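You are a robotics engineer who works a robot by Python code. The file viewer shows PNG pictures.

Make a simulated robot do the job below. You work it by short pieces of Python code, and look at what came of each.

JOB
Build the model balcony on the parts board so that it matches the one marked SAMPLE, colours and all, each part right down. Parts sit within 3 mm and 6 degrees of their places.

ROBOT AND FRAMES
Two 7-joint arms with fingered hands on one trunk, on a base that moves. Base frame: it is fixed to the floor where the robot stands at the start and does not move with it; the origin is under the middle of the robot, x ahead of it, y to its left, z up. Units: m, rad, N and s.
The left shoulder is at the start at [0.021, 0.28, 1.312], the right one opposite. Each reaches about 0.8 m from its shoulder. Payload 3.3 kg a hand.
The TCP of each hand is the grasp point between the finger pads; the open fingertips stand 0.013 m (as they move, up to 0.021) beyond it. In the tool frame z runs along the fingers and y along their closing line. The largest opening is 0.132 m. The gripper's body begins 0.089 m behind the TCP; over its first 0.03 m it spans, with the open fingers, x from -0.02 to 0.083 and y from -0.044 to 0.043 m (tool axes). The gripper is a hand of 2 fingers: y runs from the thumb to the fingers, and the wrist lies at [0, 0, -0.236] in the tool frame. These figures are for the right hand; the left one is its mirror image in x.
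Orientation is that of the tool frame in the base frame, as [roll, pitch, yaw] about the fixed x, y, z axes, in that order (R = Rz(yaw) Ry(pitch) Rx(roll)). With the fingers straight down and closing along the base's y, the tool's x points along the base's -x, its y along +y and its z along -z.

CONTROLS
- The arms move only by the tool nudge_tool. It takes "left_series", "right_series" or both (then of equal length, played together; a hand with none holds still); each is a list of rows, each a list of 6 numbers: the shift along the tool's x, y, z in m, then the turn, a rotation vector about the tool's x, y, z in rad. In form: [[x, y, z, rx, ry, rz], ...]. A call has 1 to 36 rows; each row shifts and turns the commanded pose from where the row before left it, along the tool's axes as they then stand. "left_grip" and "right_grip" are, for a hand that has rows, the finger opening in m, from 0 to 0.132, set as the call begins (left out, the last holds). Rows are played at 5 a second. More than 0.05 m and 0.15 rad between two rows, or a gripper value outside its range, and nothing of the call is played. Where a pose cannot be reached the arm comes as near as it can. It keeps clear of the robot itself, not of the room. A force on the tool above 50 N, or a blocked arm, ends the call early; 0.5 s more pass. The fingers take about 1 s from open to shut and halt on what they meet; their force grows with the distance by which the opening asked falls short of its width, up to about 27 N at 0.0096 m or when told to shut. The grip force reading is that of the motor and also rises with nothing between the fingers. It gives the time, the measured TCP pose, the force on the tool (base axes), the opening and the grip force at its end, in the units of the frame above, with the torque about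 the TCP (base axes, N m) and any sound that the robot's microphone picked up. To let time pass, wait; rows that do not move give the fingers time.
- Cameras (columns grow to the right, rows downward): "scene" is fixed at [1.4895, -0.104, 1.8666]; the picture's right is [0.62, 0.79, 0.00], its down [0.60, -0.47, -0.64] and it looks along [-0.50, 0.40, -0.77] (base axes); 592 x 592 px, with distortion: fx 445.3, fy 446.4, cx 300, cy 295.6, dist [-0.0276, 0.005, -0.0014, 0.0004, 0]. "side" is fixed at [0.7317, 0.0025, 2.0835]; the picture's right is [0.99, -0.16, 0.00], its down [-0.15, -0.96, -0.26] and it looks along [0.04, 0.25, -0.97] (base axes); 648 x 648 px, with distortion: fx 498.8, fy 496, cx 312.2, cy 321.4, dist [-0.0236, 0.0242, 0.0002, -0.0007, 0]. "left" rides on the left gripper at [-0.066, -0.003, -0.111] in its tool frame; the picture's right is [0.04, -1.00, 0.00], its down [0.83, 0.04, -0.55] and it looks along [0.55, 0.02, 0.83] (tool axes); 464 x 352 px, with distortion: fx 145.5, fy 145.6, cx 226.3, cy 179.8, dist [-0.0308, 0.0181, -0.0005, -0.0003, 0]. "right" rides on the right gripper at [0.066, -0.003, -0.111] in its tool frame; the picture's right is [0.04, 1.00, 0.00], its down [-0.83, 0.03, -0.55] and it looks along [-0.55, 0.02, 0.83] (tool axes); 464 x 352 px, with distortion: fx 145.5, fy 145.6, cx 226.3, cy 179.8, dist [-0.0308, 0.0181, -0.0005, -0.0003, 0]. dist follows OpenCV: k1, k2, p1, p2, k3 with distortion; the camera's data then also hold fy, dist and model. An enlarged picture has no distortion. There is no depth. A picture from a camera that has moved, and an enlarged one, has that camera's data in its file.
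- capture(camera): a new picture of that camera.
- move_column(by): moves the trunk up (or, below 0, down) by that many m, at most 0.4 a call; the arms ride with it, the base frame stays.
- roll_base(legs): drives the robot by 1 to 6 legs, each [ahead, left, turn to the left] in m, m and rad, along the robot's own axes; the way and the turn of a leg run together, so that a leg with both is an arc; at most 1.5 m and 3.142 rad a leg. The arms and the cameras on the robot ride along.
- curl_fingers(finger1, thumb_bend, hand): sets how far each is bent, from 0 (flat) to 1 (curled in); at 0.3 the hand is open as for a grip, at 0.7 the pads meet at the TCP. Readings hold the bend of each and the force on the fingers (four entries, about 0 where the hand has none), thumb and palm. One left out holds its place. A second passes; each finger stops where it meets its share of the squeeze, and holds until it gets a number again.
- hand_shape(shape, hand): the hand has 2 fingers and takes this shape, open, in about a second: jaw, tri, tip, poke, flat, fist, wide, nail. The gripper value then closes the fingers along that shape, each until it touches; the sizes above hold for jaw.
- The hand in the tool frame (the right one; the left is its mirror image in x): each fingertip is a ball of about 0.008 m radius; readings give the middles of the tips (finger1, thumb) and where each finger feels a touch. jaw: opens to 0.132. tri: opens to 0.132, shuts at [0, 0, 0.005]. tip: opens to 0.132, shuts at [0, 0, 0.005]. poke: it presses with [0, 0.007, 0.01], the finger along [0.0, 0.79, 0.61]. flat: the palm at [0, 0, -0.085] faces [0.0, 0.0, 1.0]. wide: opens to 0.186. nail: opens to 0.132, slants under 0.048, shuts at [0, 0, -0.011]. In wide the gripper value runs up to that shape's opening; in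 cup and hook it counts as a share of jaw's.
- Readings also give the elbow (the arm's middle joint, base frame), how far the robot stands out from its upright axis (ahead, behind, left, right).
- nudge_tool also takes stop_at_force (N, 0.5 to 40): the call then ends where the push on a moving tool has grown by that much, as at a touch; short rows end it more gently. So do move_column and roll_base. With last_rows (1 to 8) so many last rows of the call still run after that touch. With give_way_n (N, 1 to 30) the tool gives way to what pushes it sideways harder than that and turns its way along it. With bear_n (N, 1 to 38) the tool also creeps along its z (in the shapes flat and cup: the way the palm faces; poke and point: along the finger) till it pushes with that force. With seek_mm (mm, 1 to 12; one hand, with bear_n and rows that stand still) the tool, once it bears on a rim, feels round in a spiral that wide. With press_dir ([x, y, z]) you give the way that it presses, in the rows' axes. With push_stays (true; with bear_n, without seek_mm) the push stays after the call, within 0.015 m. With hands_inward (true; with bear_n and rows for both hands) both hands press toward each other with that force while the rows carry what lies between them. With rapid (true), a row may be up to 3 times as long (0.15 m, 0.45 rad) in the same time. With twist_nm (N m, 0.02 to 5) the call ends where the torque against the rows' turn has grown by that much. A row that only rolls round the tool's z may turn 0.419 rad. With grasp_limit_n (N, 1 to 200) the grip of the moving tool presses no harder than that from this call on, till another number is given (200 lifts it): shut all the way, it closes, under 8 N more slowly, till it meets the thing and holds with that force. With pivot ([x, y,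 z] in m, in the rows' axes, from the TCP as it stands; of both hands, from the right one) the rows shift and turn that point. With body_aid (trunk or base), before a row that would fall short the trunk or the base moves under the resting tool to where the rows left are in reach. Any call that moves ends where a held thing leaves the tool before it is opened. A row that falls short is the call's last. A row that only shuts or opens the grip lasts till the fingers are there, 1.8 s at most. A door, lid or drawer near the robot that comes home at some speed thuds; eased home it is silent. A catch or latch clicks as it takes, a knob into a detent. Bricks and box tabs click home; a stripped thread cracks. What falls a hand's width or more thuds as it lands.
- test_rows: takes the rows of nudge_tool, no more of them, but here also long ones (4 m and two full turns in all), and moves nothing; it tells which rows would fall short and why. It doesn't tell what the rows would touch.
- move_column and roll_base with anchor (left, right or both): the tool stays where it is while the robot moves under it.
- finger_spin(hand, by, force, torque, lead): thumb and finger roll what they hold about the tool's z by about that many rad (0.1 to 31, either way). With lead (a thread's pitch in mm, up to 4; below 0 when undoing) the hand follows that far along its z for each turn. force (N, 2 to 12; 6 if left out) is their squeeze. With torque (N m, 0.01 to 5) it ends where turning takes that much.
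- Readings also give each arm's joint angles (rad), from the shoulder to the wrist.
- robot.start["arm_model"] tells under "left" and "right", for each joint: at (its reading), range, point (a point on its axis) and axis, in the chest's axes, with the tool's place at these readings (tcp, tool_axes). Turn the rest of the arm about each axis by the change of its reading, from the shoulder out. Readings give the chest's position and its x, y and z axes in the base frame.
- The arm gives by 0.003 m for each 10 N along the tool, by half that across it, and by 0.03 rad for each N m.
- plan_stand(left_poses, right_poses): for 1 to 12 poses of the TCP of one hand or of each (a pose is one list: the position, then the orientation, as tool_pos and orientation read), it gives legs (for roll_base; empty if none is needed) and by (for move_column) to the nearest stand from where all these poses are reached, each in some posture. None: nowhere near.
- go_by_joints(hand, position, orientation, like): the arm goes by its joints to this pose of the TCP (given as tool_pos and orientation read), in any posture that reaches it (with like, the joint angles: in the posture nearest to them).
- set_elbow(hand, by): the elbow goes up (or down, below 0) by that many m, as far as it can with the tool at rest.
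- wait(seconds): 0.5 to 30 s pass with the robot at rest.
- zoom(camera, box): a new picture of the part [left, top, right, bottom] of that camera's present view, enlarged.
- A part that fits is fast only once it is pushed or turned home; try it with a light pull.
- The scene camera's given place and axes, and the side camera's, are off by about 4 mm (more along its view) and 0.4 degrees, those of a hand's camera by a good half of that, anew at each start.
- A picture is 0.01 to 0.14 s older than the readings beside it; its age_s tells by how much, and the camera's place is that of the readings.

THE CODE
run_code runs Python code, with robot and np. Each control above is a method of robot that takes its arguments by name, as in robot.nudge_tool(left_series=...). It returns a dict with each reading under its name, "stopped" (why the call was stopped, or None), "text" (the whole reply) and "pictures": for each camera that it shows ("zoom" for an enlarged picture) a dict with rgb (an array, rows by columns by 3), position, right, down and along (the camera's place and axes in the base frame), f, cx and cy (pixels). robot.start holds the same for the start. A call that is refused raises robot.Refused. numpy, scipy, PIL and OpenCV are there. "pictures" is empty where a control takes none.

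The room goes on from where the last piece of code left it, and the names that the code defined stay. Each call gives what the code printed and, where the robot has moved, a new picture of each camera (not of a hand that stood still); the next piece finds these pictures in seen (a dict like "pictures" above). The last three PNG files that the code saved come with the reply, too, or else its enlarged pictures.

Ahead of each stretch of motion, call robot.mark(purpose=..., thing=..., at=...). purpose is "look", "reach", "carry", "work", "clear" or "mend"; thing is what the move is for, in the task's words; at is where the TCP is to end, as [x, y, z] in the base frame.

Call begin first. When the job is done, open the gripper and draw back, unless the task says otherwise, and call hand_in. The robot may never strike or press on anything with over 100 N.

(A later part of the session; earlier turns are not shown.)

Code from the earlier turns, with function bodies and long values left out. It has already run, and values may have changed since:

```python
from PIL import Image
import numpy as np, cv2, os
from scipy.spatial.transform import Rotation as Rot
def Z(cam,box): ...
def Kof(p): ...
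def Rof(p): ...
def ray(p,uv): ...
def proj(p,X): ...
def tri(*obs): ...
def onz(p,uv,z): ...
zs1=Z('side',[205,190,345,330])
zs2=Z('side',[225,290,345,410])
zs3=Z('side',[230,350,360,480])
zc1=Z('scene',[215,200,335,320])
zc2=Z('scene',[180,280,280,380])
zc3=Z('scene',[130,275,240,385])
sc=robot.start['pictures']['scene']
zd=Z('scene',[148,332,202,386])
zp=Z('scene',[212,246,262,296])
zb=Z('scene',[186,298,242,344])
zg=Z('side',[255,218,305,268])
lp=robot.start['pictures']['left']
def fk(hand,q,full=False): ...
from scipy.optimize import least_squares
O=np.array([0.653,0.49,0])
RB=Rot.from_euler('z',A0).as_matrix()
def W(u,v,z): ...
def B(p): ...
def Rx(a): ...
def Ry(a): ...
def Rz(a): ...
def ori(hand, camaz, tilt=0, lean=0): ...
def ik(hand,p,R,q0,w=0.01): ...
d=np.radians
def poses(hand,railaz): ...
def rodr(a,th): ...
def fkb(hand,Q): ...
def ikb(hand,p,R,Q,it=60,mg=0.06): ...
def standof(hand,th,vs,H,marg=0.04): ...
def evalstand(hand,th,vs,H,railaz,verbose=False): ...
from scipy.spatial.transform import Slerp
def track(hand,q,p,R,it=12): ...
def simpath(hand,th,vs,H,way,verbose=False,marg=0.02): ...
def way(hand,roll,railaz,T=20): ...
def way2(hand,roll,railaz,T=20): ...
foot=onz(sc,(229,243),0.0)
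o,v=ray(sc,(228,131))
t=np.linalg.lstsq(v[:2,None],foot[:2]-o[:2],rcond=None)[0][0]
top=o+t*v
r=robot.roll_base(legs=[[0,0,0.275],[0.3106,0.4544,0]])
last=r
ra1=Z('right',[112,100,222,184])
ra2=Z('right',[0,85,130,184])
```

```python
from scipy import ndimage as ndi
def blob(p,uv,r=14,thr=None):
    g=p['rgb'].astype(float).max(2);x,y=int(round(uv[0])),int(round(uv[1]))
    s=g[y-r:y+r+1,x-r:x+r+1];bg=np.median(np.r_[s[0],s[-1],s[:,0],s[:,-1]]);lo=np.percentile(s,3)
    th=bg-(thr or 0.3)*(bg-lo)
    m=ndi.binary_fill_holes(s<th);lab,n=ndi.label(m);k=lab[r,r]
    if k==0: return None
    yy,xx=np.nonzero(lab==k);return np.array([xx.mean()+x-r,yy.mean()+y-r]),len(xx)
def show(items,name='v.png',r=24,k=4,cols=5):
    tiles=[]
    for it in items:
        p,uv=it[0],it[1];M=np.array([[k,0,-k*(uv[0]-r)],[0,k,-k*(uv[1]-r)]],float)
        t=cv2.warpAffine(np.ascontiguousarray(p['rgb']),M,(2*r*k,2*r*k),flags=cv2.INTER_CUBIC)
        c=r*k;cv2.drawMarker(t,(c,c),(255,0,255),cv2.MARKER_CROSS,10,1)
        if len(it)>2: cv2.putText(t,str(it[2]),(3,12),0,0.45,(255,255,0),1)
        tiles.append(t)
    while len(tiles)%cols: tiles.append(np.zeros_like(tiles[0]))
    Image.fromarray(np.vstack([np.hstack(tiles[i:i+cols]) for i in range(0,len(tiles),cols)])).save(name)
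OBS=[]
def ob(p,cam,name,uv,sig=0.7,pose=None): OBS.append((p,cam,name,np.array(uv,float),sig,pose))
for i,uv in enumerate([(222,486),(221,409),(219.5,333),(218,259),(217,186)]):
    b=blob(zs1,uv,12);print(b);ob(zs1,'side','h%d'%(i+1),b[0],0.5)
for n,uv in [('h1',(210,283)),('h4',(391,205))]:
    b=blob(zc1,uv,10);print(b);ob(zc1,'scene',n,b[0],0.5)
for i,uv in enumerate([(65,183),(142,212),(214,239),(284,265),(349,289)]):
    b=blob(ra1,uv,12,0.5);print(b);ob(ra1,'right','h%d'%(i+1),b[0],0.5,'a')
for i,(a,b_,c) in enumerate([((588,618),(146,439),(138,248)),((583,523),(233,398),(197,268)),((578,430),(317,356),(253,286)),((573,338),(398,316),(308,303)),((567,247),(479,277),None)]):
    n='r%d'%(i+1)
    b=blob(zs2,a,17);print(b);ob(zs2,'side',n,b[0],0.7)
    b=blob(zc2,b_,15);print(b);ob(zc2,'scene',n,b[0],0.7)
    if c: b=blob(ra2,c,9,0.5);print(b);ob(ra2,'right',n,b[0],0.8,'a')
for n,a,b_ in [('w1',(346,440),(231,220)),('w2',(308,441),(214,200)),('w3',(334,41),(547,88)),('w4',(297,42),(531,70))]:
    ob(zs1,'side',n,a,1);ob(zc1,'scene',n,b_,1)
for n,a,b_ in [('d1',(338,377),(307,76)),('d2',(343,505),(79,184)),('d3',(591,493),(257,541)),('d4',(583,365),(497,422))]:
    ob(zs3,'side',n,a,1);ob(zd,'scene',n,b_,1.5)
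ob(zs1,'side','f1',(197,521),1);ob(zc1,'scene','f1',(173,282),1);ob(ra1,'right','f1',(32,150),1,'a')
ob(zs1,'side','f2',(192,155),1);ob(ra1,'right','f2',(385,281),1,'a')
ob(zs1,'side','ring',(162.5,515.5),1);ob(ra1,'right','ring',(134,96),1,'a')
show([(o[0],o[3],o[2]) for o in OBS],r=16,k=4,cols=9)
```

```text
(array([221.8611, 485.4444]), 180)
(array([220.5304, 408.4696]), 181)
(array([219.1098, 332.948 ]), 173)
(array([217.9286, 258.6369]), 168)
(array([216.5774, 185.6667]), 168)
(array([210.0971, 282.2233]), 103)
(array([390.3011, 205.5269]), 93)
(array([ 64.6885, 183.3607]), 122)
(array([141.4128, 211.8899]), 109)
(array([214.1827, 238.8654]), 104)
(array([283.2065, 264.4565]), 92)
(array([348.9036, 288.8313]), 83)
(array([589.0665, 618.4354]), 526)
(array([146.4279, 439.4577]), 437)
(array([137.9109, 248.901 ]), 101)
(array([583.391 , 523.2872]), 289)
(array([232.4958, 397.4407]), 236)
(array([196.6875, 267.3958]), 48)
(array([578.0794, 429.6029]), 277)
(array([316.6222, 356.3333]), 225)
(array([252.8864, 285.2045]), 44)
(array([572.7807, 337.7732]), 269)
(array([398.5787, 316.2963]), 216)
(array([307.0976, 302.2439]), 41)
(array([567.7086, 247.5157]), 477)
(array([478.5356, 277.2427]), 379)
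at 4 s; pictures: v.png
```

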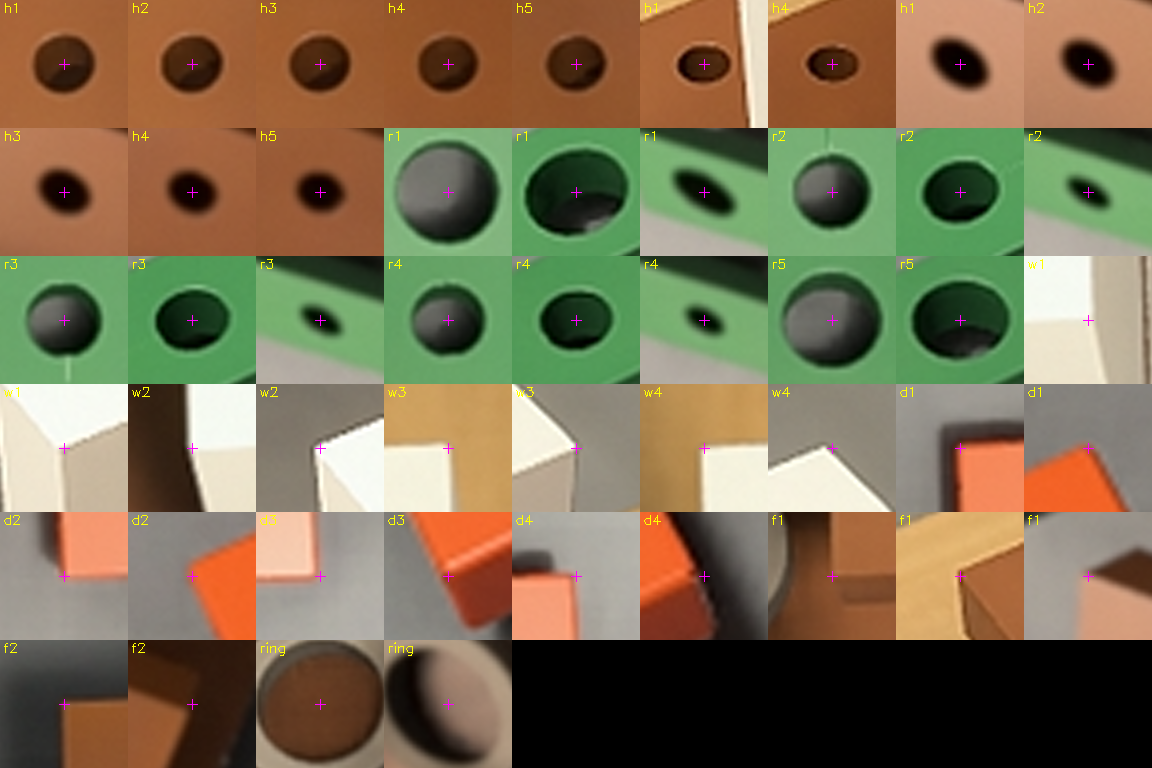

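```python
CORR={c:np.zeros(6) for c in('scene','side','right','left')};PCORR={};PT={}
PRI={'scene':[.004,.004,.007,.007,.007,.007],'side':[.004,.004,.007,.007,.007,.007],'right':[.0025,.0025,.003,.004,.004,.004],'left':[.0025,.0025,.003,.004,.004,.004]}
PPRI=np.array([.0004,.0004,.0004,.0015,.0015,.0015])
def orth(R):
    U,_,Vt=np.linalg.svd(R);return U@Vt
def fix(p,cam,c=None,pc=None):
    c=CORR[cam] if c is None else c
    if pc is not None: c=c+(PCORR.get(pc,np.zeros(6)) if isinstance(pc,str) else pc)
    R=orth(Rof(p));q=dict(p);R2=Rot.from_rotvec(c[3:]).as_matrix()@R
    q['position']=np.array(p['position'])+R.T@c[:3];q['right'],q['down'],q['along']=R2;return q
EXTRA=[]
def BA(verbose=True):
    cams=list(CORR);ps=sorted({o[5] for o in OBS if o[5]});names=sorted({o[2] for o in OBS})
    names=[n for n in names if sum(o[2]==n for o in OBS)>1]
    obs=[o for o in OBS if o[2] in names]
    for n in names:
        if n not in PT: PT[n]=tri(*[(fix(o[0],o[1]),o[3]) for o in obs if o[2]==n])[0]
    x0=np.r_[np.concatenate([CORR[c] for c in cams]),np.concatenate([PCORR.get(p,np.zeros(6)) for p in ps]),np.concatenate([PT[n] for n in names])]
    Rg=np.array([orth(Rof(o[0])) for o in obs]);Pg=np.array([o[0]['position'] for o in obs]);F=np.array([o[0]['f'] for o in obs])
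    Nn=[]
    for o in obs:
        v=Rof(o[0]);w=np.linalg.solve(v.T,ray(o[0],o[3])[1]);Nn.append(w[:2]/w[2])
    Nn=np.array(Nn);S=np.array([o[4] for o in obs]);ci=[cams.index(o[1]) for o in obs];pi=[ps.index(o[5]) if o[5] else len(ps) for o in obs];ni=[names.index(o[2]) for o in obs]
    def un(x): return x[:24].reshape(4,6),x[24:24+6*len(ps)].reshape(-1,6),x[24+6*len(ps):].reshape(-1,3)
    def res(x,raw=False):
        C,Pc,X=un(x);c=C[ci]+np.r_[Pc,np.zeros((1,6))][pi]
        y=np.einsum('nij,nj->ni',Rg,X[ni]-Pg)-c[:,:3];y=Rot.from_rotvec(c[:,3:]).apply(y)
        e=(y[:,:2]/y[:,2:]-Nn)*F[:,None]
        if raw: return e
        D=dict(zip(names,X));ex=[np.atleast_1d(f(D)) for f in EXTRA]
        return np.concatenate([(e/S[:,None]).ravel(),(C/np.array([PRI[k] for k in cams])).ravel(),(Pc/PPRI).ravel()]+ex)
    s=least_squares(res,x0,loss='soft_l1',f_scale=2,x_scale=1e-3)
    C,Pc,X=un(s.x)
    for k,c in zip(cams,C): CORR[k]=c
    for k,c in zip(ps,Pc): PCORR[k]=c
    cov=np.linalg.inv(s.jac.T@s.jac);sg=un(np.sqrt(np.diag(cov)))[2]
    for k,c in zip(names,X): PT[k]=c
    e=res(s.x,True)
    if verbose:
        print('rms',np.sqrt((e**2).mean()),[(o[2],o[1],o[5],ee.round(1)) for o,ee in zip(obs,e) if np.abs(ee).max()>2.5*o[4]])
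        for k in cams: print(k,CORR[k])
        for k in ps: print(k,PCORR[k])
        for n,g in zip(names,sg): print(n,PT[n],B(PT[n]),(g*1000).round(1))
EXTRA.append(lambda D:np.diff([D['h%d'%i][2] for i in range(1,6)]+[D['f1'][2],D['f2'][2]])/0.0003)
EXTRA.append(lambda D:np.diff([D['r%d'%i][2] for i in range(1,6)])/0.0003)
EXTRA.append(lambda D:np.diff([D['w%d'%i][2] for i in range(1,5)])/0.0003)
EXTRA.append(lambda D:np.diff([D['d%d'%i][2] for i in range(1,5)])/0.0005)
BA()
```

```text
rms 0.3395831782808297 []
scene [-0.0013  0.0018 -0.0017 -0.0014 -0.0066  0.001 ]
side [ 0.0003 -0.0025  0.0032  0.0039  0.0039 -0.001 ]
right [ 0.     -0.0002 -0.0009  0.0014 -0.0019  0.0008]
left [-0.  0.  0. -0. -0.  0.]
a [ 0.     -0.     -0.      0.0002 -0.0003  0.0001]
d1 [0.7012 0.071  0.8039] [ 0.0939 -0.4112  0.8039] [3.2 3.  4. ]
d2 [0.6946 0.0082 0.8039] [ 0.0942 -0.4743  0.8039] [3.3 3.2 4. ]
d3 [ 0.8178 -0.0053  0.8041] [ 0.2182 -0.4742  0.8041] [3.3 3.2 4. ]
d4 [0.8249 0.0578 0.8042] [ 0.2183 -0.4107  0.8042] [3.3 3.1 4. ]
f1 [0.623  0.3902 0.8765] [-0.0188 -0.1025  0.8765] [2.8 2.4 3.6]
f2 [0.6461 0.6081 0.8764] [-0.0198  0.1167  0.8764] [2.9 2.6 3.6]
h1 [0.6387 0.408  0.8771] [-0.0052 -0.0831  0.8771] [2.8 2.4 3.6]
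h2 [0.6436 0.4526 0.877 ] [-0.0052 -0.0382  0.877 ] [2.8 2.4 3.6]
h3 [0.6484 0.4972 0.8769] [-0.0053  0.0067  0.8769] [2.8 2.4 3.6]
h4 [0.6533 0.5418 0.8768] [-0.0054  0.0515  0.8768] [2.9 2.5 3.6]
h5 [0.6582 0.5865 0.8767] [-0.0054  0.0965  0.8767] [2.9 2.5 3.6]
r1 [0.8003 0.1086 0.8068] [ 0.1883 -0.3629  0.8068] [3.2 2.9 3.9]
r2 [0.8051 0.1532 0.8067] [ 0.1882 -0.3181  0.8067] [3.2 2.8 3.9]
r3 [0.8101 0.1978 0.8067] [ 0.1882 -0.2732  0.8067] [3.2 2.8 3.9]
r4 [0.815  0.2424 0.8067] [ 0.1882 -0.2283  0.8067] [3.1 2.7 3.9]
r5 [0.8199 0.287  0.8067] [ 0.1882 -0.1834  0.8067] [3.1 2.6 3.9]
ring [0.5973 0.4177 0.8105] [-0.0474 -0.078   0.8105] [3.  2.5 3.9]
w1 [0.7124 0.3804 1.0021] [ 0.0711 -0.1024  1.0021] [2.7 2.3 3.2]
w2 [0.6935 0.3826 1.0021] [ 0.052  -0.1023  1.0021] [2.7 2.3 3.2]
w3 [0.7365 0.5975 1.0021] [0.0712 0.116  1.0021] [2.8 2.5 3.2]
w4 [0.7176 0.6003 1.0021] [0.0521 0.1167 1.0021] [2.8 2.5 3.2]
at 4 s; pictures: none, as the robot has not moved
```

```python
S_=lambda p:fix(p,'side');C_=lambda p:fix(p,'scene');R_=lambda p,k=None:fix(p,'right',pc=k)
def T(name,*obs):
    X,e=tri(*obs);print(name,B(X),e);return X
T('roof back top +v',(S_(zs3),(247,32)),(C_(zc3),(498,119)))
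T('roof back top -v',(S_(zs3),(262,503)),(C_(zc3),(105,309)))
T('roof front top -v',(S_(zs3),(52,513)),(C_(zc3),(50,203)))
T('chim a',(S_(zs3),(133,241)),(C_(zc3),(276,113)));T('chim b',(S_(zs3),(175,283)),(C_(zc3),(256,151)))
T('chim c',(S_(zs3),(174,240)),(C_(zc3),(289,137)));T('chim d',(S_(zs3),(134,283)),(C_(zc3),(243,126)))
for n,a,b_,c in[('pilA',(138,106),(329,52),(288,205)),('pilB',(139,214),(151,126),(187,168))]:
    T(n,(S_(zs2),a),(C_(zp),b_),(R_(ra2),c))
for n,a,b_,c in[('red',(418,367),(440,164),(224,248)),('yel',(422,474),(276,241),(147,224)),('blu',(428,583),(106,319),(70,197))]:
    T(n,(S_(zs2),a),(C_(zb),b_),(R_(ra2),c))
T('pot top',(S_(zs2),(364,577)),(C_(zb),(104,298)),(R_(ra2),(113,153)))
for n,uv in dict(g1=(194,133),g2=(224,133),g3=(273,132),g4=(302,131),g1b=(194,158),g2b=(222,157),g3b=(275,156),g5=(203,465),g6=(233,464),g7=(283,462),g8=(312,461),g6b=(232,436),g7b=(283,434)).items():
    print(n,B(onz(S_(zg),uv,1.0021)))
show([(zg,uv,n) for n,uv in dict(g1=(194,133),g2=(224,133),g3=(273,132),g4=(302,131),g2b=(222,157),g3b=(275,156),g5=(203,465),g6=(233,464),g7=(283,462),g8=(312,461),g6b=(232,436),g7b=(283,434)).items()],r=16,k=4,cols=6)
```

```text
roof back top +v [ 0.0554 -0.2387  0.8429] [0.0003, 0.0003]
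roof back top -v [ 0.0552 -0.4706  0.8319] [0.0008, 0.0008]
roof front top -v [-0.0513 -0.4706  0.8071] [0.0007, 0.0007]
chim a [-0.0032 -0.3437  0.8554] [0.0003, 0.0003]
chim b [ 0.0172 -0.3644  0.8562] [0.0005, 0.0005]
chim c [ 0.0171 -0.3443  0.8558] [0.0004, 0.0004]
chim d [-0.0029 -0.3637  0.8567] [0.0004, 0.0004]
pilA [-0.0055 -0.1384  0.9343] [0.0005, 0.0006, 0.0005]
pilB [-0.006  -0.1885  0.9345] [0.0006, 0.0003, 0.0007]
red [ 0.1128 -0.2481  0.8556] [0.0006, 0.0004, 0.0007]
yel [ 0.1131 -0.298   0.8562] [0.0001, 0.0008, 0.0009]
blu [ 0.113  -0.3476  0.8551] [0.0009, 0.0006, 0.001]
pot top [ 0.0829 -0.3407  0.8259] [0.0009, 0.0007, 0.0013]
g1 [0.0519 0.0396 1.0021]
g2 [0.0574 0.0393 1.0021]
g3 [0.0664 0.0391 1.0021]
g4 [0.0717 0.039  1.0021]
g1b [0.0518 0.0346 1.0021]
g2b [0.0569 0.0346 1.0021]
g3b [0.0666 0.0343 1.0021]
g5 [ 0.0519 -0.0255  1.0021]
g6 [ 0.0573 -0.0256  1.0021]
g7 [ 0.0664 -0.0256  1.0021]
g8 [ 0.0716 -0.0257  1.0021]
g6b [ 0.0573 -0.0201  1.0021]
g7b [ 0.0665 -0.0202  1.0021]
at 4 s; pictures: v.png
```

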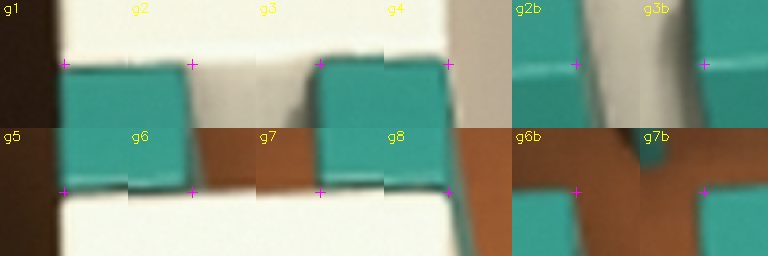

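```python
from scipy.interpolate import PchipInterpolator, CubicSpline
from scipy.spatial.transform import RotationSpline
print(last['right_tool_pos'],last['right_orientation'])
def pose(r=None,hand='right'):
    r=r or last
    return np.array(r[hand+'_tool_pos'],float),Rot.from_euler('xyz',r[hand+'_orientation']).as_matrix()
def rows_of(ps,Rs):
    out=[]
    for i in range(1,len(ps)):
        out.append(list(map(float,np.r_[Rs[i-1].T@(ps[i]-ps[i-1]),Rot.from_matrix(Rs[i-1].T@Rs[i]).as_rotvec()])))
    return out
def path(way,start=None,vmax=0.04,wmax=0.135,nmin=2,ramp=2.0,ret=False):
    p0,R0=start or pose()
    P=[p0]+[np.array(w[0],float) for w in way];Rs=[R0]+[w[1] for w in way]
    seg=[max(np.linalg.norm(P[i+1]-P[i])/vmax,np.linalg.norm(Rot.from_matrix(Rs[i].T@Rs[i+1]).as_rotvec())/wmax,1e-3) for i in range(len(way))]
    s=np.r_[0,np.cumsum(seg)];fp=PchipInterpolator(s,np.array(P));fr=Slerp(s,Rot.from_matrix(np.array(Rs)))
    ss=np.linspace(0,s[-1],400);pp=fp(ss);rr=fr(ss)
    c=np.r_[0,np.cumsum(np.maximum(np.linalg.norm(np.diff(pp,axis=0),axis=1)/vmax,(rr[:-1].inv()*rr[1:]).magnitude()/wmax)+1e-9)]
    n=nmin
    while True:
        k=np.arange(n)+0.5;w=np.minimum(1,np.minimum(k,n-k)/ramp+0.1)
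        if w.sum()>=c[-1]: break
        n+=1
    u=np.interp(np.r_[0,np.cumsum(w)]/w.sum()*c[-1],c,ss);u=np.clip(u,0,s[-1])
    ps=fp(u);Rr=fr(u).as_matrix();rows=rows_of(ps,Rr)
    return (rows,ps,Rr) if ret else rows
def st(r):
    global last
    last=r;p,R=pose(r)
    print('t',r['clock'],'stop',r['stopped'],'B',B(p),'F',r['right_ft_force'],'Tq',r['right_torque'],'w',r['right_gripper_width'],'gf',r['right_grasp_force'],'q',r['right_joint angles'])
    extra=[l for l in r['text'].split('\n') if not l.startswith(('left_','right_','clock','trunk','robot x','stands','chest'))]
    if extra: print(extra)
    return r
def go(rows,**k):
    return st(robot.nudge_tool(right_series=rows,**k))
def oR(az,tilt=0,lean=0): return ori('right',d(az),d(tilt),d(lean))
TD=32
zt=lambda R:R[:,2]
Rdp=oR(0,TD)
ball=W(0.104,-0.4427,0.8015)
tcp_door=ball-0.0125*zt(Rdp)
pre=tcp_door-0.06*zt(Rdp)+W(0.012,0,0)-O
way_in=[(W(-0.04,-0.12,1.09),oR(255,8)),(W(0.05,-0.36,0.99),oR(325,22)),(pre,Rdp)]
rows,ps,Rr=path(way_in,ret=True);print(len(rows));print(np.array([B(p) for p in ps]))
print(robot.test_rows(right_series=rows)['text'])
Rpl=oR(180,90-TD)
w2=way_in+[(tcp_door,Rdp),(W(0.11,-0.42,0.97),Rdp),(W(0.09,-0.22,1.11),oR(270,45)),(W(0.05,0.007,1.14),Rpl),(W(0.05,0.007,1.015),Rpl)]
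P=[pose()[0]]+[w[0] for w in w2];Rs=[pose()[1]]+[w[1] for w in w2]
print(robot.test_rows(right_series=rows_of(P,Rs))['text'])
```

```text
[0.5027, 0.63, 1.1226] [-3.141, 0.001, -2.873]
23
[[-0.1648  0.1227  1.1226]
 [-0.1581  0.1106  1.1219]
 [-0.1419  0.0814  1.1198]
 [-0.1231  0.0469  1.1166]
 [-0.1046  0.0124  1.1126]
 [-0.0866 -0.022   1.1078]
 [-0.0698 -0.0554  1.1025]
 [-0.0545 -0.0873  1.0966]
 [-0.0409 -0.1178  1.0905]
 [-0.0287 -0.1472  1.0838]
 [-0.0171 -0.1759  1.0764]
 [-0.0062 -0.204   1.0681]
 [ 0.0041 -0.2312  1.0588]
 [ 0.0138 -0.2574  1.0486]
 [ 0.0229 -0.2827  1.0374]
 [ 0.0315 -0.3068  1.025 ]
 [ 0.0395 -0.3297  1.0115]
 [ 0.047  -0.3513  0.9967]
 [ 0.054  -0.3714  0.9798]
 [ 0.0604 -0.3903  0.9575]
 [ 0.0664 -0.408   0.9307]
 [ 0.0718 -0.4245  0.9009]
 [ 0.076  -0.4376  0.8742]
 [ 0.0776 -0.4427  0.863 ]]
every row is in reach
right fingertips at the last pose, as now bent (base frame): [[0.677, -0.032, 0.861], [0.693, 0.115, 0.86]]
every row is in reach
right fingertips at the last pose, as now bent (base frame): [[0.716, 0.565, 1.013], [0.7, 0.418, 1.013]]
at 4 s; pictures: scene, side
```

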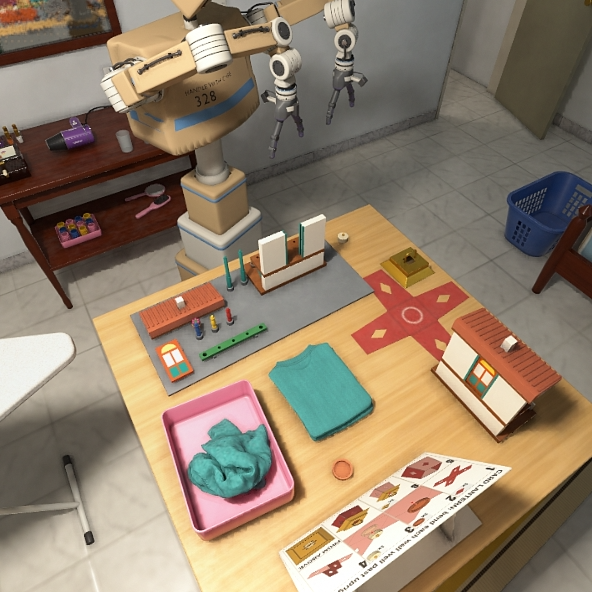

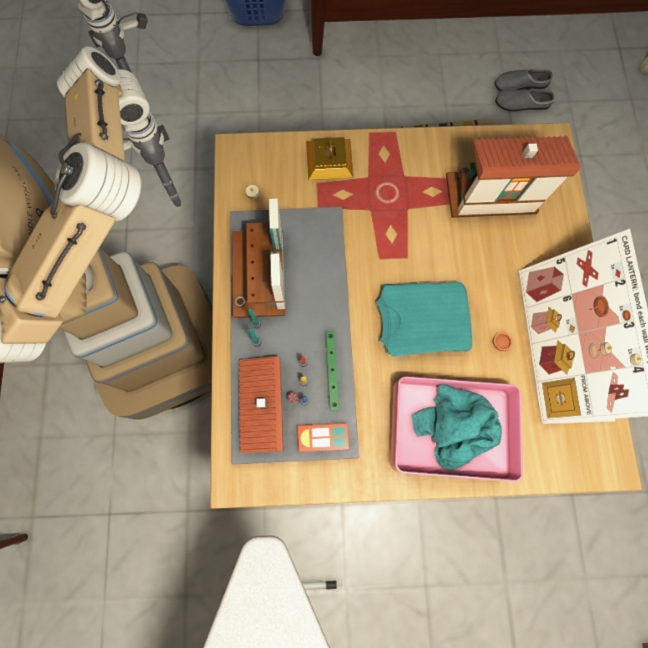

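```python
robot.mark(purpose='reach',thing='door',at=list(map(float,tcp_door)))
r=go(rows,right_grip=0.078)
p,R=pose();print(B(pre),B(p),Rot.from_matrix(R@Rdp.T).as_rotvec(),r['right_fingertips'],r['chest position'])
rb0=r['pictures']['right']
```

```text
t 9.9 stop None B [ 0.0772 -0.4416  0.8655] F [-0.7, -0.2, -0.2] Tq [-0.01, 0.0, -0.02] w 0.078 gf 0.0 q [1.422, 1.433, -2.276, 1.644, -0.22, -0.353, -2.688]
["right joints allow a turn about the tool's z of: [5.76, -0.349]"]
[ 0.0776 -0.4427  0.863 ] [ 0.0772 -0.4416  0.8655] [0.0018 0.0043 0.0008] [[0.0001, 0.0469, 0.0055], [-0.0003, -0.0473, 0.0049]] [0.1795, 0.5187, 1.309]
Traceback (most recent call last):
  File "code25", line 5, in <module>
    rb0=r['pictures']['right']
        ~~~~~~~~~~~~~^^^^^^^^^
KeyError: 'right'
at 10 s; pictures: scene, right, side
```

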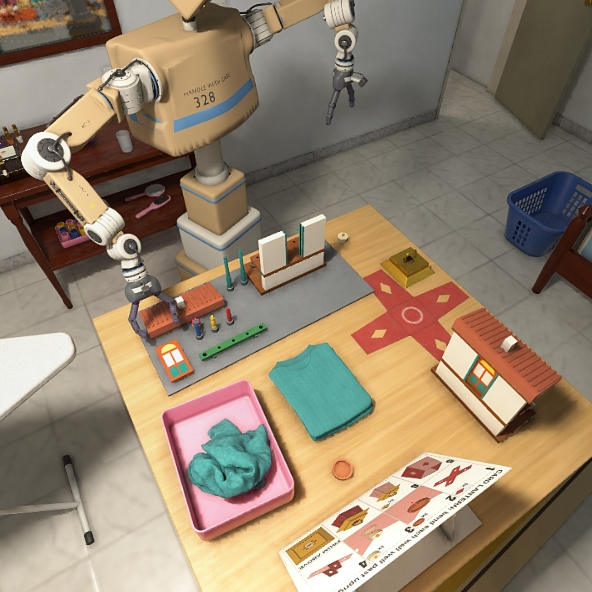

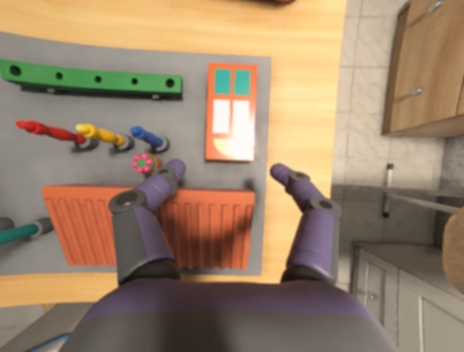

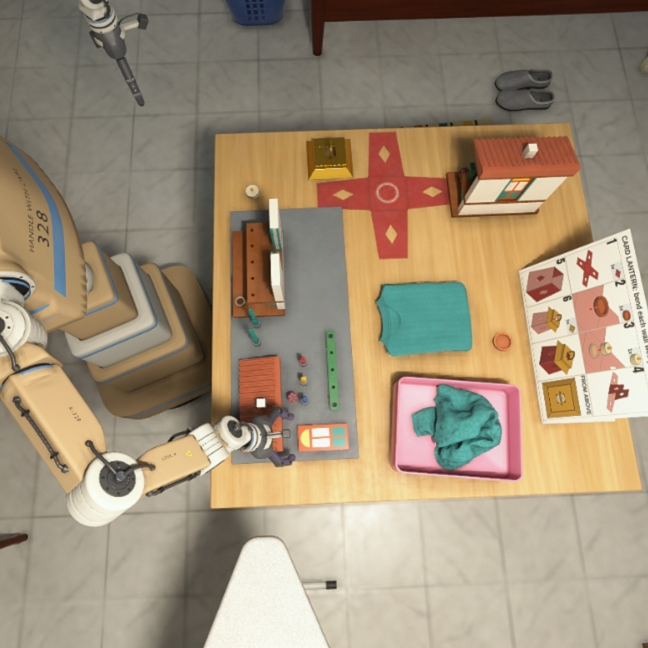

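```python
rb1=Z('right',[160,55,310,195]);rb2=Z('right',[0,45,190,175]);cb=Z('scene',[115,270,205,360])
```

```text
at 10 s; pictures: 061_zoom.png, 062_zoom.png, 063_zoom.png
```

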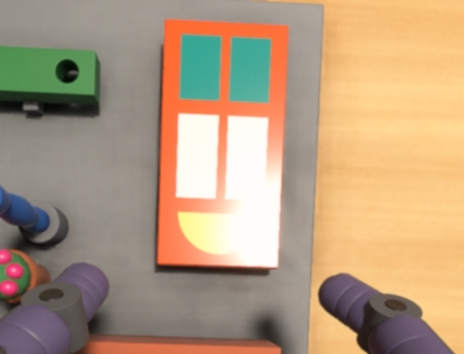

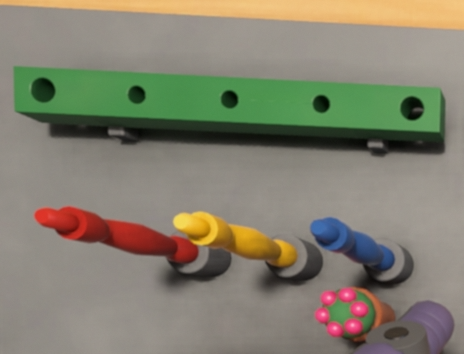

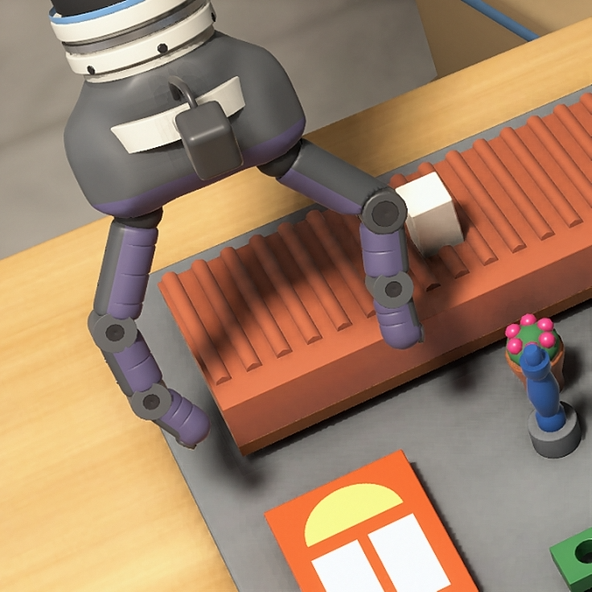

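```python
n0=len(OBS)
for n,uv in dict(r5=(43,89),r4=(137,95),r3=(229,99),r2=(321,103),r1=(412,107)).items():
    b=blob(rb2,uv,15 if n in('r1','r5') else 12,0.5);print(b);ob(rb2,'right',n,b[0],0.5,'b')
for n,uv in dict(d1=(157.5,264),d2=(277,267),d3=(288,26),d4=(165,20)).items(): ob(rb1,'right',n,uv,1,'b')
show([(o[0],o[3],o[2]) for o in OBS[n0:]],r=16,k=4,cols=9)
BA()
```

```text
(array([42.8455, 89.4523]), 440)
(array([136.4484,  94.1345]), 223)
(array([229.3453,  98.8879]), 223)
(array([321.0594, 103.3607]), 219)
(array([411.7022, 107.9903]), 413)
rms 0.3399373828597103 []
scene [-0.0019  0.0022 -0.0038 -0.0006 -0.0062  0.0013]
side [ 0.0005 -0.0017  0.0021  0.0047  0.0028 -0.0006]
right [-0.0024  0.0001 -0.0008  0.002  -0.0014  0.0012]
left [-0.  0.  0.  0.  0. -0.]
a [-0.     -0.     -0.      0.0002 -0.0002  0.0002]
b [-0.      0.      0.      0.0001 -0.     -0.    ]
d1 [0.7024 0.0687 0.8045] [ 0.0954 -0.4134  0.8045] [1.3 1.1 3. ]
d2 [0.696  0.0059 0.8045] [ 0.0959 -0.4765  0.8045] [1.4 1.3 3. ]
d3 [ 0.8192 -0.0077  0.8047] [ 0.2199 -0.4764  0.8047] [1.5 1.4 2.9]
d4 [0.8261 0.0554 0.8046] [ 0.2198 -0.413   0.8046] [1.5 1.2 2.9]
f1 [0.6243 0.3879 0.877 ] [-0.0173 -0.1046  0.877 ] [1.  0.6 2.9]
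f2 [0.6474 0.6057 0.8769] [-0.0183  0.1144  0.8769] [1.4 1.  2.9]
h1 [0.6399 0.4057 0.8776] [-0.0037 -0.0852  0.8776] [1.  0.6 2.9]
h2 [0.6448 0.4503 0.8775] [-0.0037 -0.0403  0.8775] [1.  0.6 2.9]
h3 [0.6497 0.4949 0.8774] [-0.0038  0.0045  0.8774] [1.1 0.7 2.9]
h4 [0.6546 0.5394 0.8773] [-0.0039  0.0493  0.8773] [1.1 0.8 2.9]
h5 [0.6595 0.5842 0.8772] [-0.0039  0.0943  0.8772] [1.2 0.8 2.9]
r1 [0.8017 0.1063 0.8075] [ 0.1899 -0.3651  0.8075] [1.4 1.  2.9]
r2 [0.8065 0.1509 0.8075] [ 0.1898 -0.3202  0.8075] [1.3 0.9 2.9]
r3 [0.8114 0.1955 0.8074] [ 0.1898 -0.2753  0.8074] [1.3 0.8 2.9]
r4 [0.8163 0.2401 0.8074] [ 0.1898 -0.2304  0.8074] [1.3 0.8 2.9]
r5 [0.8212 0.2847 0.8074] [ 0.1898 -0.1856  0.8074] [1.3 0.7 2.9]
ring [0.5987 0.4153 0.811 ] [-0.0458 -0.0802  0.811 ] [1.1 0.7 3.2]
w1 [0.7135 0.3783 1.0026] [ 0.0724 -0.1044  1.0026] [1.1 0.8 2.7]
w2 [0.6946 0.3804 1.0026] [ 0.0533 -0.1043  1.0026] [1.1 0.8 2.7]
w3 [0.7376 0.5953 1.0026] [0.0725 0.1139 1.0026] [1.4 1.2 2.7]
w4 [0.7187 0.5981 1.0026] [0.0534 0.1146 1.0026] [1.4 1.2 2.7]
at 10 s; pictures: v.png
```

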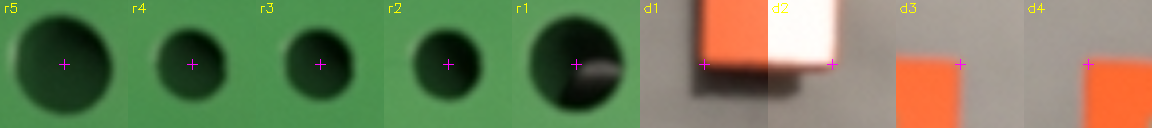

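```python
def tips(r=None):
    r=r or last;p,R=pose(r);return [p+R@np.array(t) for t in r['right_fingertips']]
def sph_outline(p,X,rad):
    o=np.array(p['position']);v=X-o;D=np.linalg.norm(v);v/=D;a=np.cross(v,[0.3,0.2,0.9]);a/=np.linalg.norm(a);b=np.cross(v,a)
    th=np.linspace(0,2*np.pi,48,endpoint=False);c=X-v*rad**2/D;rr=rad*np.sqrt(1-rad**2/D**2)
    return proj(p,c+rr*(np.outer(np.cos(th),a)+np.outer(np.sin(th),b)))
def crop(p,uv,pts=None,r=40,k=4,col=(0,255,0)):
    M=np.array([[k,0,-k*(uv[0]-r)],[0,k,-k*(uv[1]-r)]],float)
    t=cv2.warpAffine(np.ascontiguousarray(p['rgb']),M,(int(2*r*k),int(2*r*k)),flags=cv2.INTER_CUBIC)
    if pts is not None:
        for q in np.atleast_2d(pts):
            cv2.circle(t,tuple(int(round(x)) for x in M@np.r_[q,1]),1,col,-1)
    return t
def around(cam,X,half,r=None):
    p=robot.capture(camera=cam)['pictures'][cam] if cam in('right','left') else robot.start['pictures'][cam]
    u,v=proj(fix(p,cam),X)[0];h,w=p['rgb'].shape[:2];hy=half*h/w
    u=np.clip(u,half,w-half);v=np.clip(v,hy,h-hy)
    return Z(cam,[float(u-half),float(v-hy),float(u+half),float(v+hy)])
tp=tips();sb=around('side',np.mean(tp,0),45)
tl=[]
for X in tp:
    row=[]
    for p in (R_(rb1,'b'),C_(cb),S_(sb)):
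        row.append(crop(p,proj(p,X)[0],sph_outline(p,X,0.008)))
    tl.append(np.hstack(row))
Image.fromarray(np.vstack(tl)).save('v.png')
```

```text
at 10 s; pictures: v.png
```

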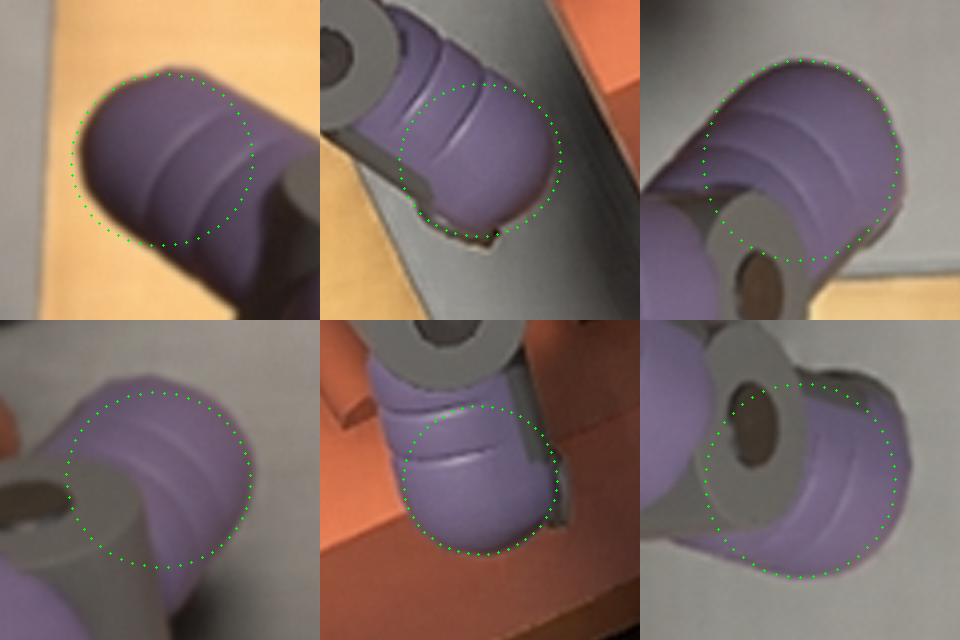

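```python
KNOWN={}
def tipobs(tag,pics,offs,sig=1.2):
    for i,X in enumerate(tips()):
        n='t%s%d'%(tag,i);KNOWN[n]=X
        for (p,cam,pc),o in zip(pics,offs[i]):
            ob(p,cam,n,proj(fix(p,cam,pc=pc),X)[0]+np.array(o),sig,pc)
tipobs('b',[(rb1,'right','b'),(cb,'scene',None),(sb,'side',None)],[[(1,-.75),(-.5,-.75),(.5,-.25)],[(0,-1.5),(-.75,-2),(1.2,-2)]])
EXTRA.append(lambda D:np.concatenate([(D[n]-X)/0.0007 for n,X in KNOWN.items()]))
BA()
def onvert(p,uv,X):
    o,v=ray(p,uv);t=np.linalg.lstsq(v[:2,None],np.array(X)[:2]-o[:2],rcond=None)[0][0];return o+t*v
print('door bottom',B(onvert(C_(zd),(264,554),PT['d3'])))
T('board corner',(S_(zs3),(639,537)),(R_(rb1,'b'),(323,4)))
ce=Z('scene',[150,370,190,410])
show([(zs3,(639,537)),(rb1,(323,4)),(zd,(264,554))],r=16,k=6,cols=3)
print(proj(C_(ce),onz(S_(zs3),(639,537),0.7925)))
```

```text
rms 0.3677629982972808 []
scene [-0.0024  0.0031 -0.0034 -0.0008 -0.0066  0.0009]
side [ 0.0001 -0.0009  0.0026  0.0043  0.0024 -0.0013]
right [-0.0026  0.0002 -0.0001  0.0021 -0.0017  0.0002]
left [ 0. -0.  0. -0.  0.  0.]
a [-0.     -0.     -0.0001 -0.      0.      0.0003]
b [-0.0001  0.      0.0001  0.0003 -0.0002 -0.0002]
d1 [0.7023 0.0687 0.8034] [ 0.0953 -0.4134  0.8034] [0.6 0.5 0.9]
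d2 [0.6959 0.0058 0.8035] [ 0.0958 -0.4765  0.8035] [0.6 0.6 0.9]
d3 [ 0.8191 -0.0078  0.8037] [ 0.2198 -0.4766  0.8037] [0.7 0.7 0.9]
d4 [0.8261 0.0553 0.8036] [ 0.2198 -0.4131  0.8036] [0.6 0.6 0.9]
f1 [0.6245 0.3879 0.8762] [-0.0172 -0.1046  0.8762] [0.7 0.6 1. ]
f2 [0.6477 0.6058 0.8761] [-0.018   0.1145  0.8761] [1.1 0.8 1. ]
h1 [0.6401 0.4057 0.8768] [-0.0035 -0.0852  0.8768] [0.6 0.5 0.9]
h2 [0.6451 0.4503 0.8768] [-0.0035 -0.0403  0.8768] [0.7 0.5 0.9]
h3 [0.6499 0.4949 0.8767] [-0.0036  0.0045  0.8767] [0.8 0.6 1. ]
h4 [0.6549 0.5395 0.8766] [-0.0036  0.0494  0.8766] [0.8 0.6 1. ]
h5 [0.6598 0.5842 0.8764] [-0.0036  0.0944  0.8764] [0.9 0.7 1. ]
r1 [0.8016 0.1062 0.8066] [ 0.1899 -0.3652  0.8066] [0.5 0.5 0.8]
r2 [0.8066 0.1508 0.8065] [ 0.1899 -0.3203  0.8065] [0.5 0.5 0.8]
r3 [0.8115 0.1954 0.8065] [ 0.1898 -0.2754  0.8065] [0.5 0.5 0.8]
r4 [0.8164 0.24   0.8065] [ 0.1899 -0.2305  0.8065] [0.5 0.5 0.8]
r5 [0.8214 0.2846 0.8064] [ 0.1899 -0.1857  0.8064] [0.6 0.6 0.9]
ring [0.5988 0.4153 0.8102] [-0.0456 -0.0801  0.8102] [0.8 0.7 1.4]
tb0 [ 0.6792 -0.0044  0.8607] [ 0.0803 -0.4885  0.8607] [0.5 0.5 0.6]
tb1 [0.689  0.0894 0.8615] [ 0.0798 -0.3942  0.8615] [0.5 0.5 0.6]
w1 [0.7137 0.3782 1.0018] [ 0.0726 -0.1044  1.0018] [0.8 0.8 1.3]
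w2 [0.6947 0.3804 1.0018] [ 0.0535 -0.1044  1.0018] [0.8 0.8 1.3]
w3 [0.7379 0.5953 1.0018] [0.0728 0.1139 1.0018] [1.1 1.  1.3]
w4 [0.719  0.5981 1.0018] [0.0537 0.1147 1.0018] [1.1 1.1 1.3]
door bottom [ 0.2198 -0.4763  0.7972]
board corner [ 0.2439 -0.4989  0.7888] [0.0002, 0.0002]
[[263.2591 359.5291]]
at 10 s; pictures: v.png
```

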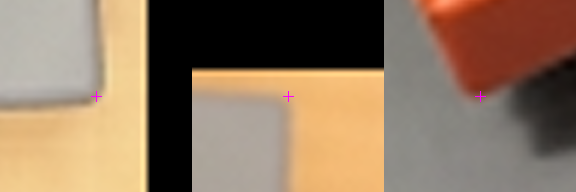

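```python
ball=W(0.1055,-0.4448,0.8008);tcp_door=ball-0.0052*zt(Rdp)
mid=tcp_door+W(-0.006,0,0.025)-O
rows,ps,Rr=path([(mid,Rdp),(tcp_door,Rdp)],vmax=0.016,ret=True);print(len(rows))
r=go(rows)
print(B(tcp_door),[B(t) for t in tips()],Rot.from_matrix(pose()[1]@Rdp.T).as_rotvec(),r['right_finger forces'])
cc=Z('scene',[135,310,205,380]);rc1=Z('right',[160,0,310,200])
```

```text
6
t 11.5 stop None B [ 0.1039 -0.4445  0.8059] F [-0.4, -0.3, 0.0] Tq [-0.03, 0.0, -0.01] w 0.078 gf 0.0 q [1.082, 1.196, -2.147, 1.297, -0.044, -0.239, -2.611]
["right joints allow a turn about the tool's z of: [6.283, -0.524]"]
[ 0.1027 -0.4448  0.8052] [array([ 0.1069, -0.4914,  0.8014]), array([ 0.1063, -0.3972,  0.8015])] [-0.0015 -0.0013  0.0002] [0.0, 0.0, 0.0, 0.0, 0.0, 0.0]
at 12 s; pictures: scene, right, side, 067_zoom.png, 068_zoom.png
```

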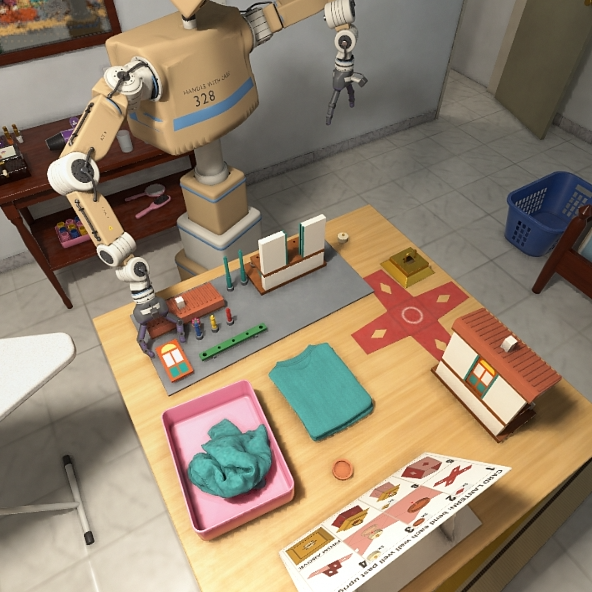

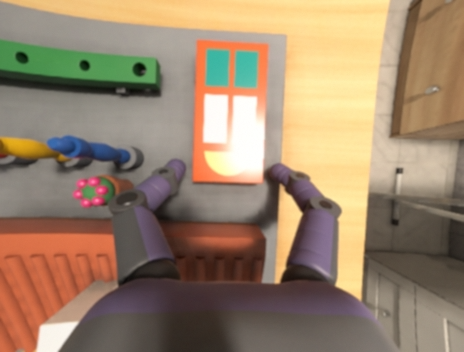

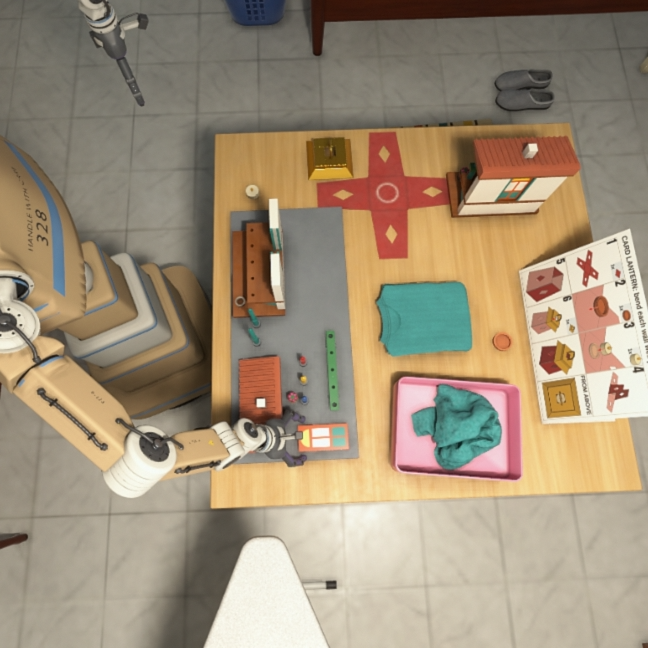

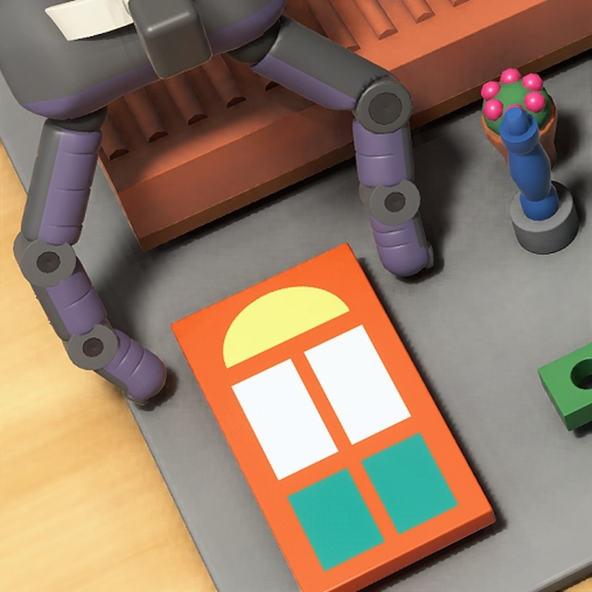

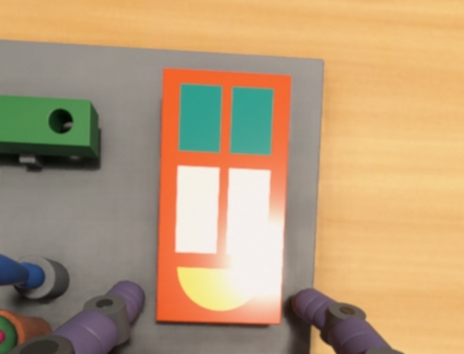

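```python
n0=len(OBS)
for n,uv in dict(d1=(156.5,319.5),d2=(280.5,323),d3=(291,75),d4=(163,69)).items(): ob(rc1,'right',n,uv,1,'c')
b=blob(rc1,(62,121),17,0.5);ob(rc1,'right','r1',b[0],0.6,'c')
def rel(dB,n=1,R=None):
    R=pose()[1] if R is None else R
    return [list(map(float,np.r_[R.T@RB@np.array(dB)/n,0,0,0]))]*n
ZERO=[[0.]*6]
r=go(rel([-0.0005,0,-0.0008])+ZERO*4,right_grip=0.045)
print(r['right_fingertips'],r['right_finger forces'],[B(t) for t in tips()])
grip_pose=pose()
cc2=Z('scene',[135,310,205,380]);rc2=Z('right',[160,0,310,200])
```

```text
t 13.3 stop None B [ 0.1044 -0.4455  0.8041] F [0.2, -0.7, -0.3] Tq [-0.02, 0.01, 0.03] w 0.0573 gf 27.2 q [1.079, 1.196, -2.147, 1.293, -0.042, -0.237, -2.611]
["right joints allow a turn about the tool's z of: [6.283, -0.524]"]
[[-0.0006, 0.037, 0.0052], [0.0006, -0.036, 0.004]] [25.8, 0.0, 0.0, 0.0, 25.8, 0.0] [array([ 0.1067, -0.4825,  0.7995]), array([ 0.107 , -0.4095,  0.8009])]
at 13 s; pictures: scene, right, side, 071_zoom.png, 072_zoom.png
```

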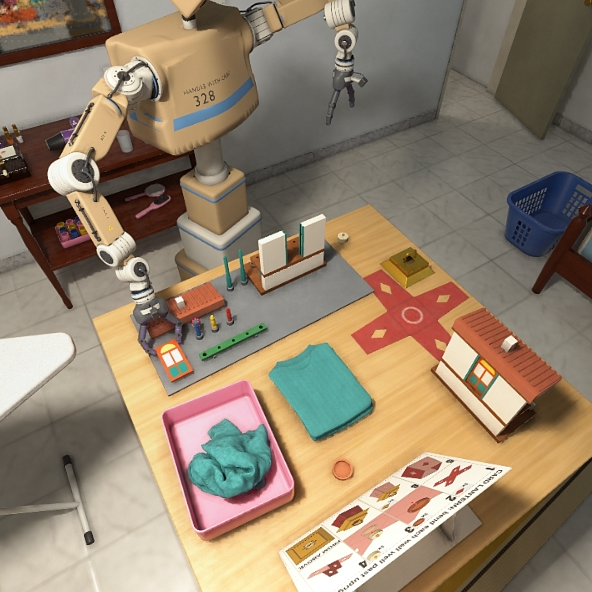

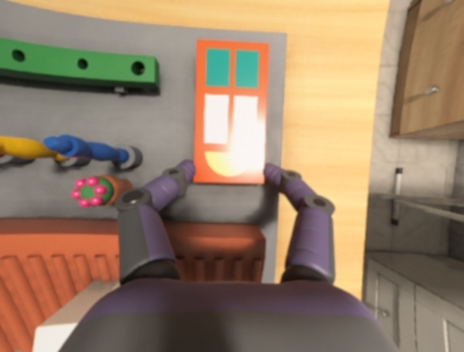

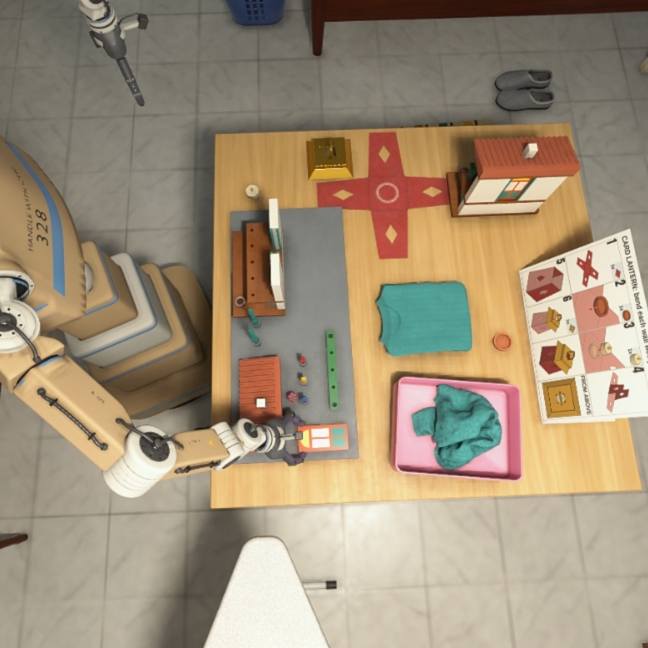

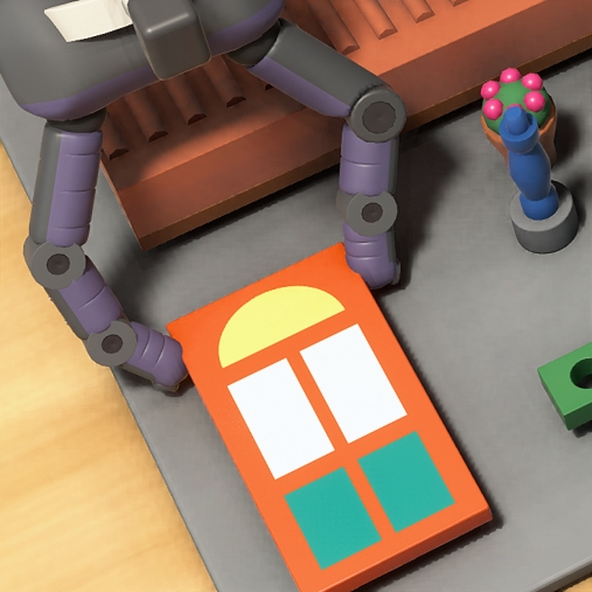

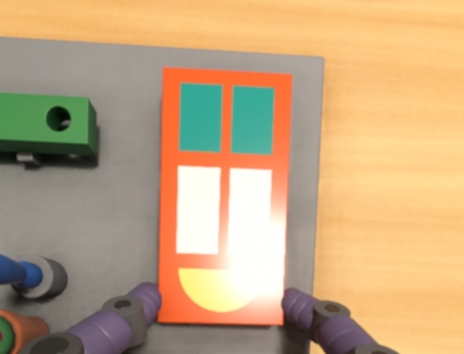

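```python
robot.mark(purpose='carry',thing='door',at=list(map(float,W(0.058,0.0047,1.012))))
p,R=pose()
rows=path([(W(0.106,-0.4455,0.86),R),(W(0.108,-0.43,0.96),R)],vmax=0.025)
r=go(rows)
print(r['right_fingertips'],r['right_finger forces'])
rd=Z('right',[160,0,310,200]);cd=around('scene',pose()[0]+np.array([0.03,0,-0.01]),45)
```

```text
t 15.4 stop None B [ 0.1066 -0.4288  0.9614] F [-0.4, 0.0, -0.2] Tq [-0.01, 0.01, -0.04] w 0.0573 gf 26.6 q [1.501, 1.538, -1.888, 1.754, -0.688, -0.363, -2.67]
["right joints allow a turn about the tool's z of: [5.585, -0.349]"]
[[-0.0006, 0.037, 0.0052], [0.0006, -0.036, 0.004]] [25.9, 0.0, 0.0, 0.1, 25.9, 0.1]
at 15 s; pictures: scene, right, side, 075_zoom.png, 076_zoom.png
```

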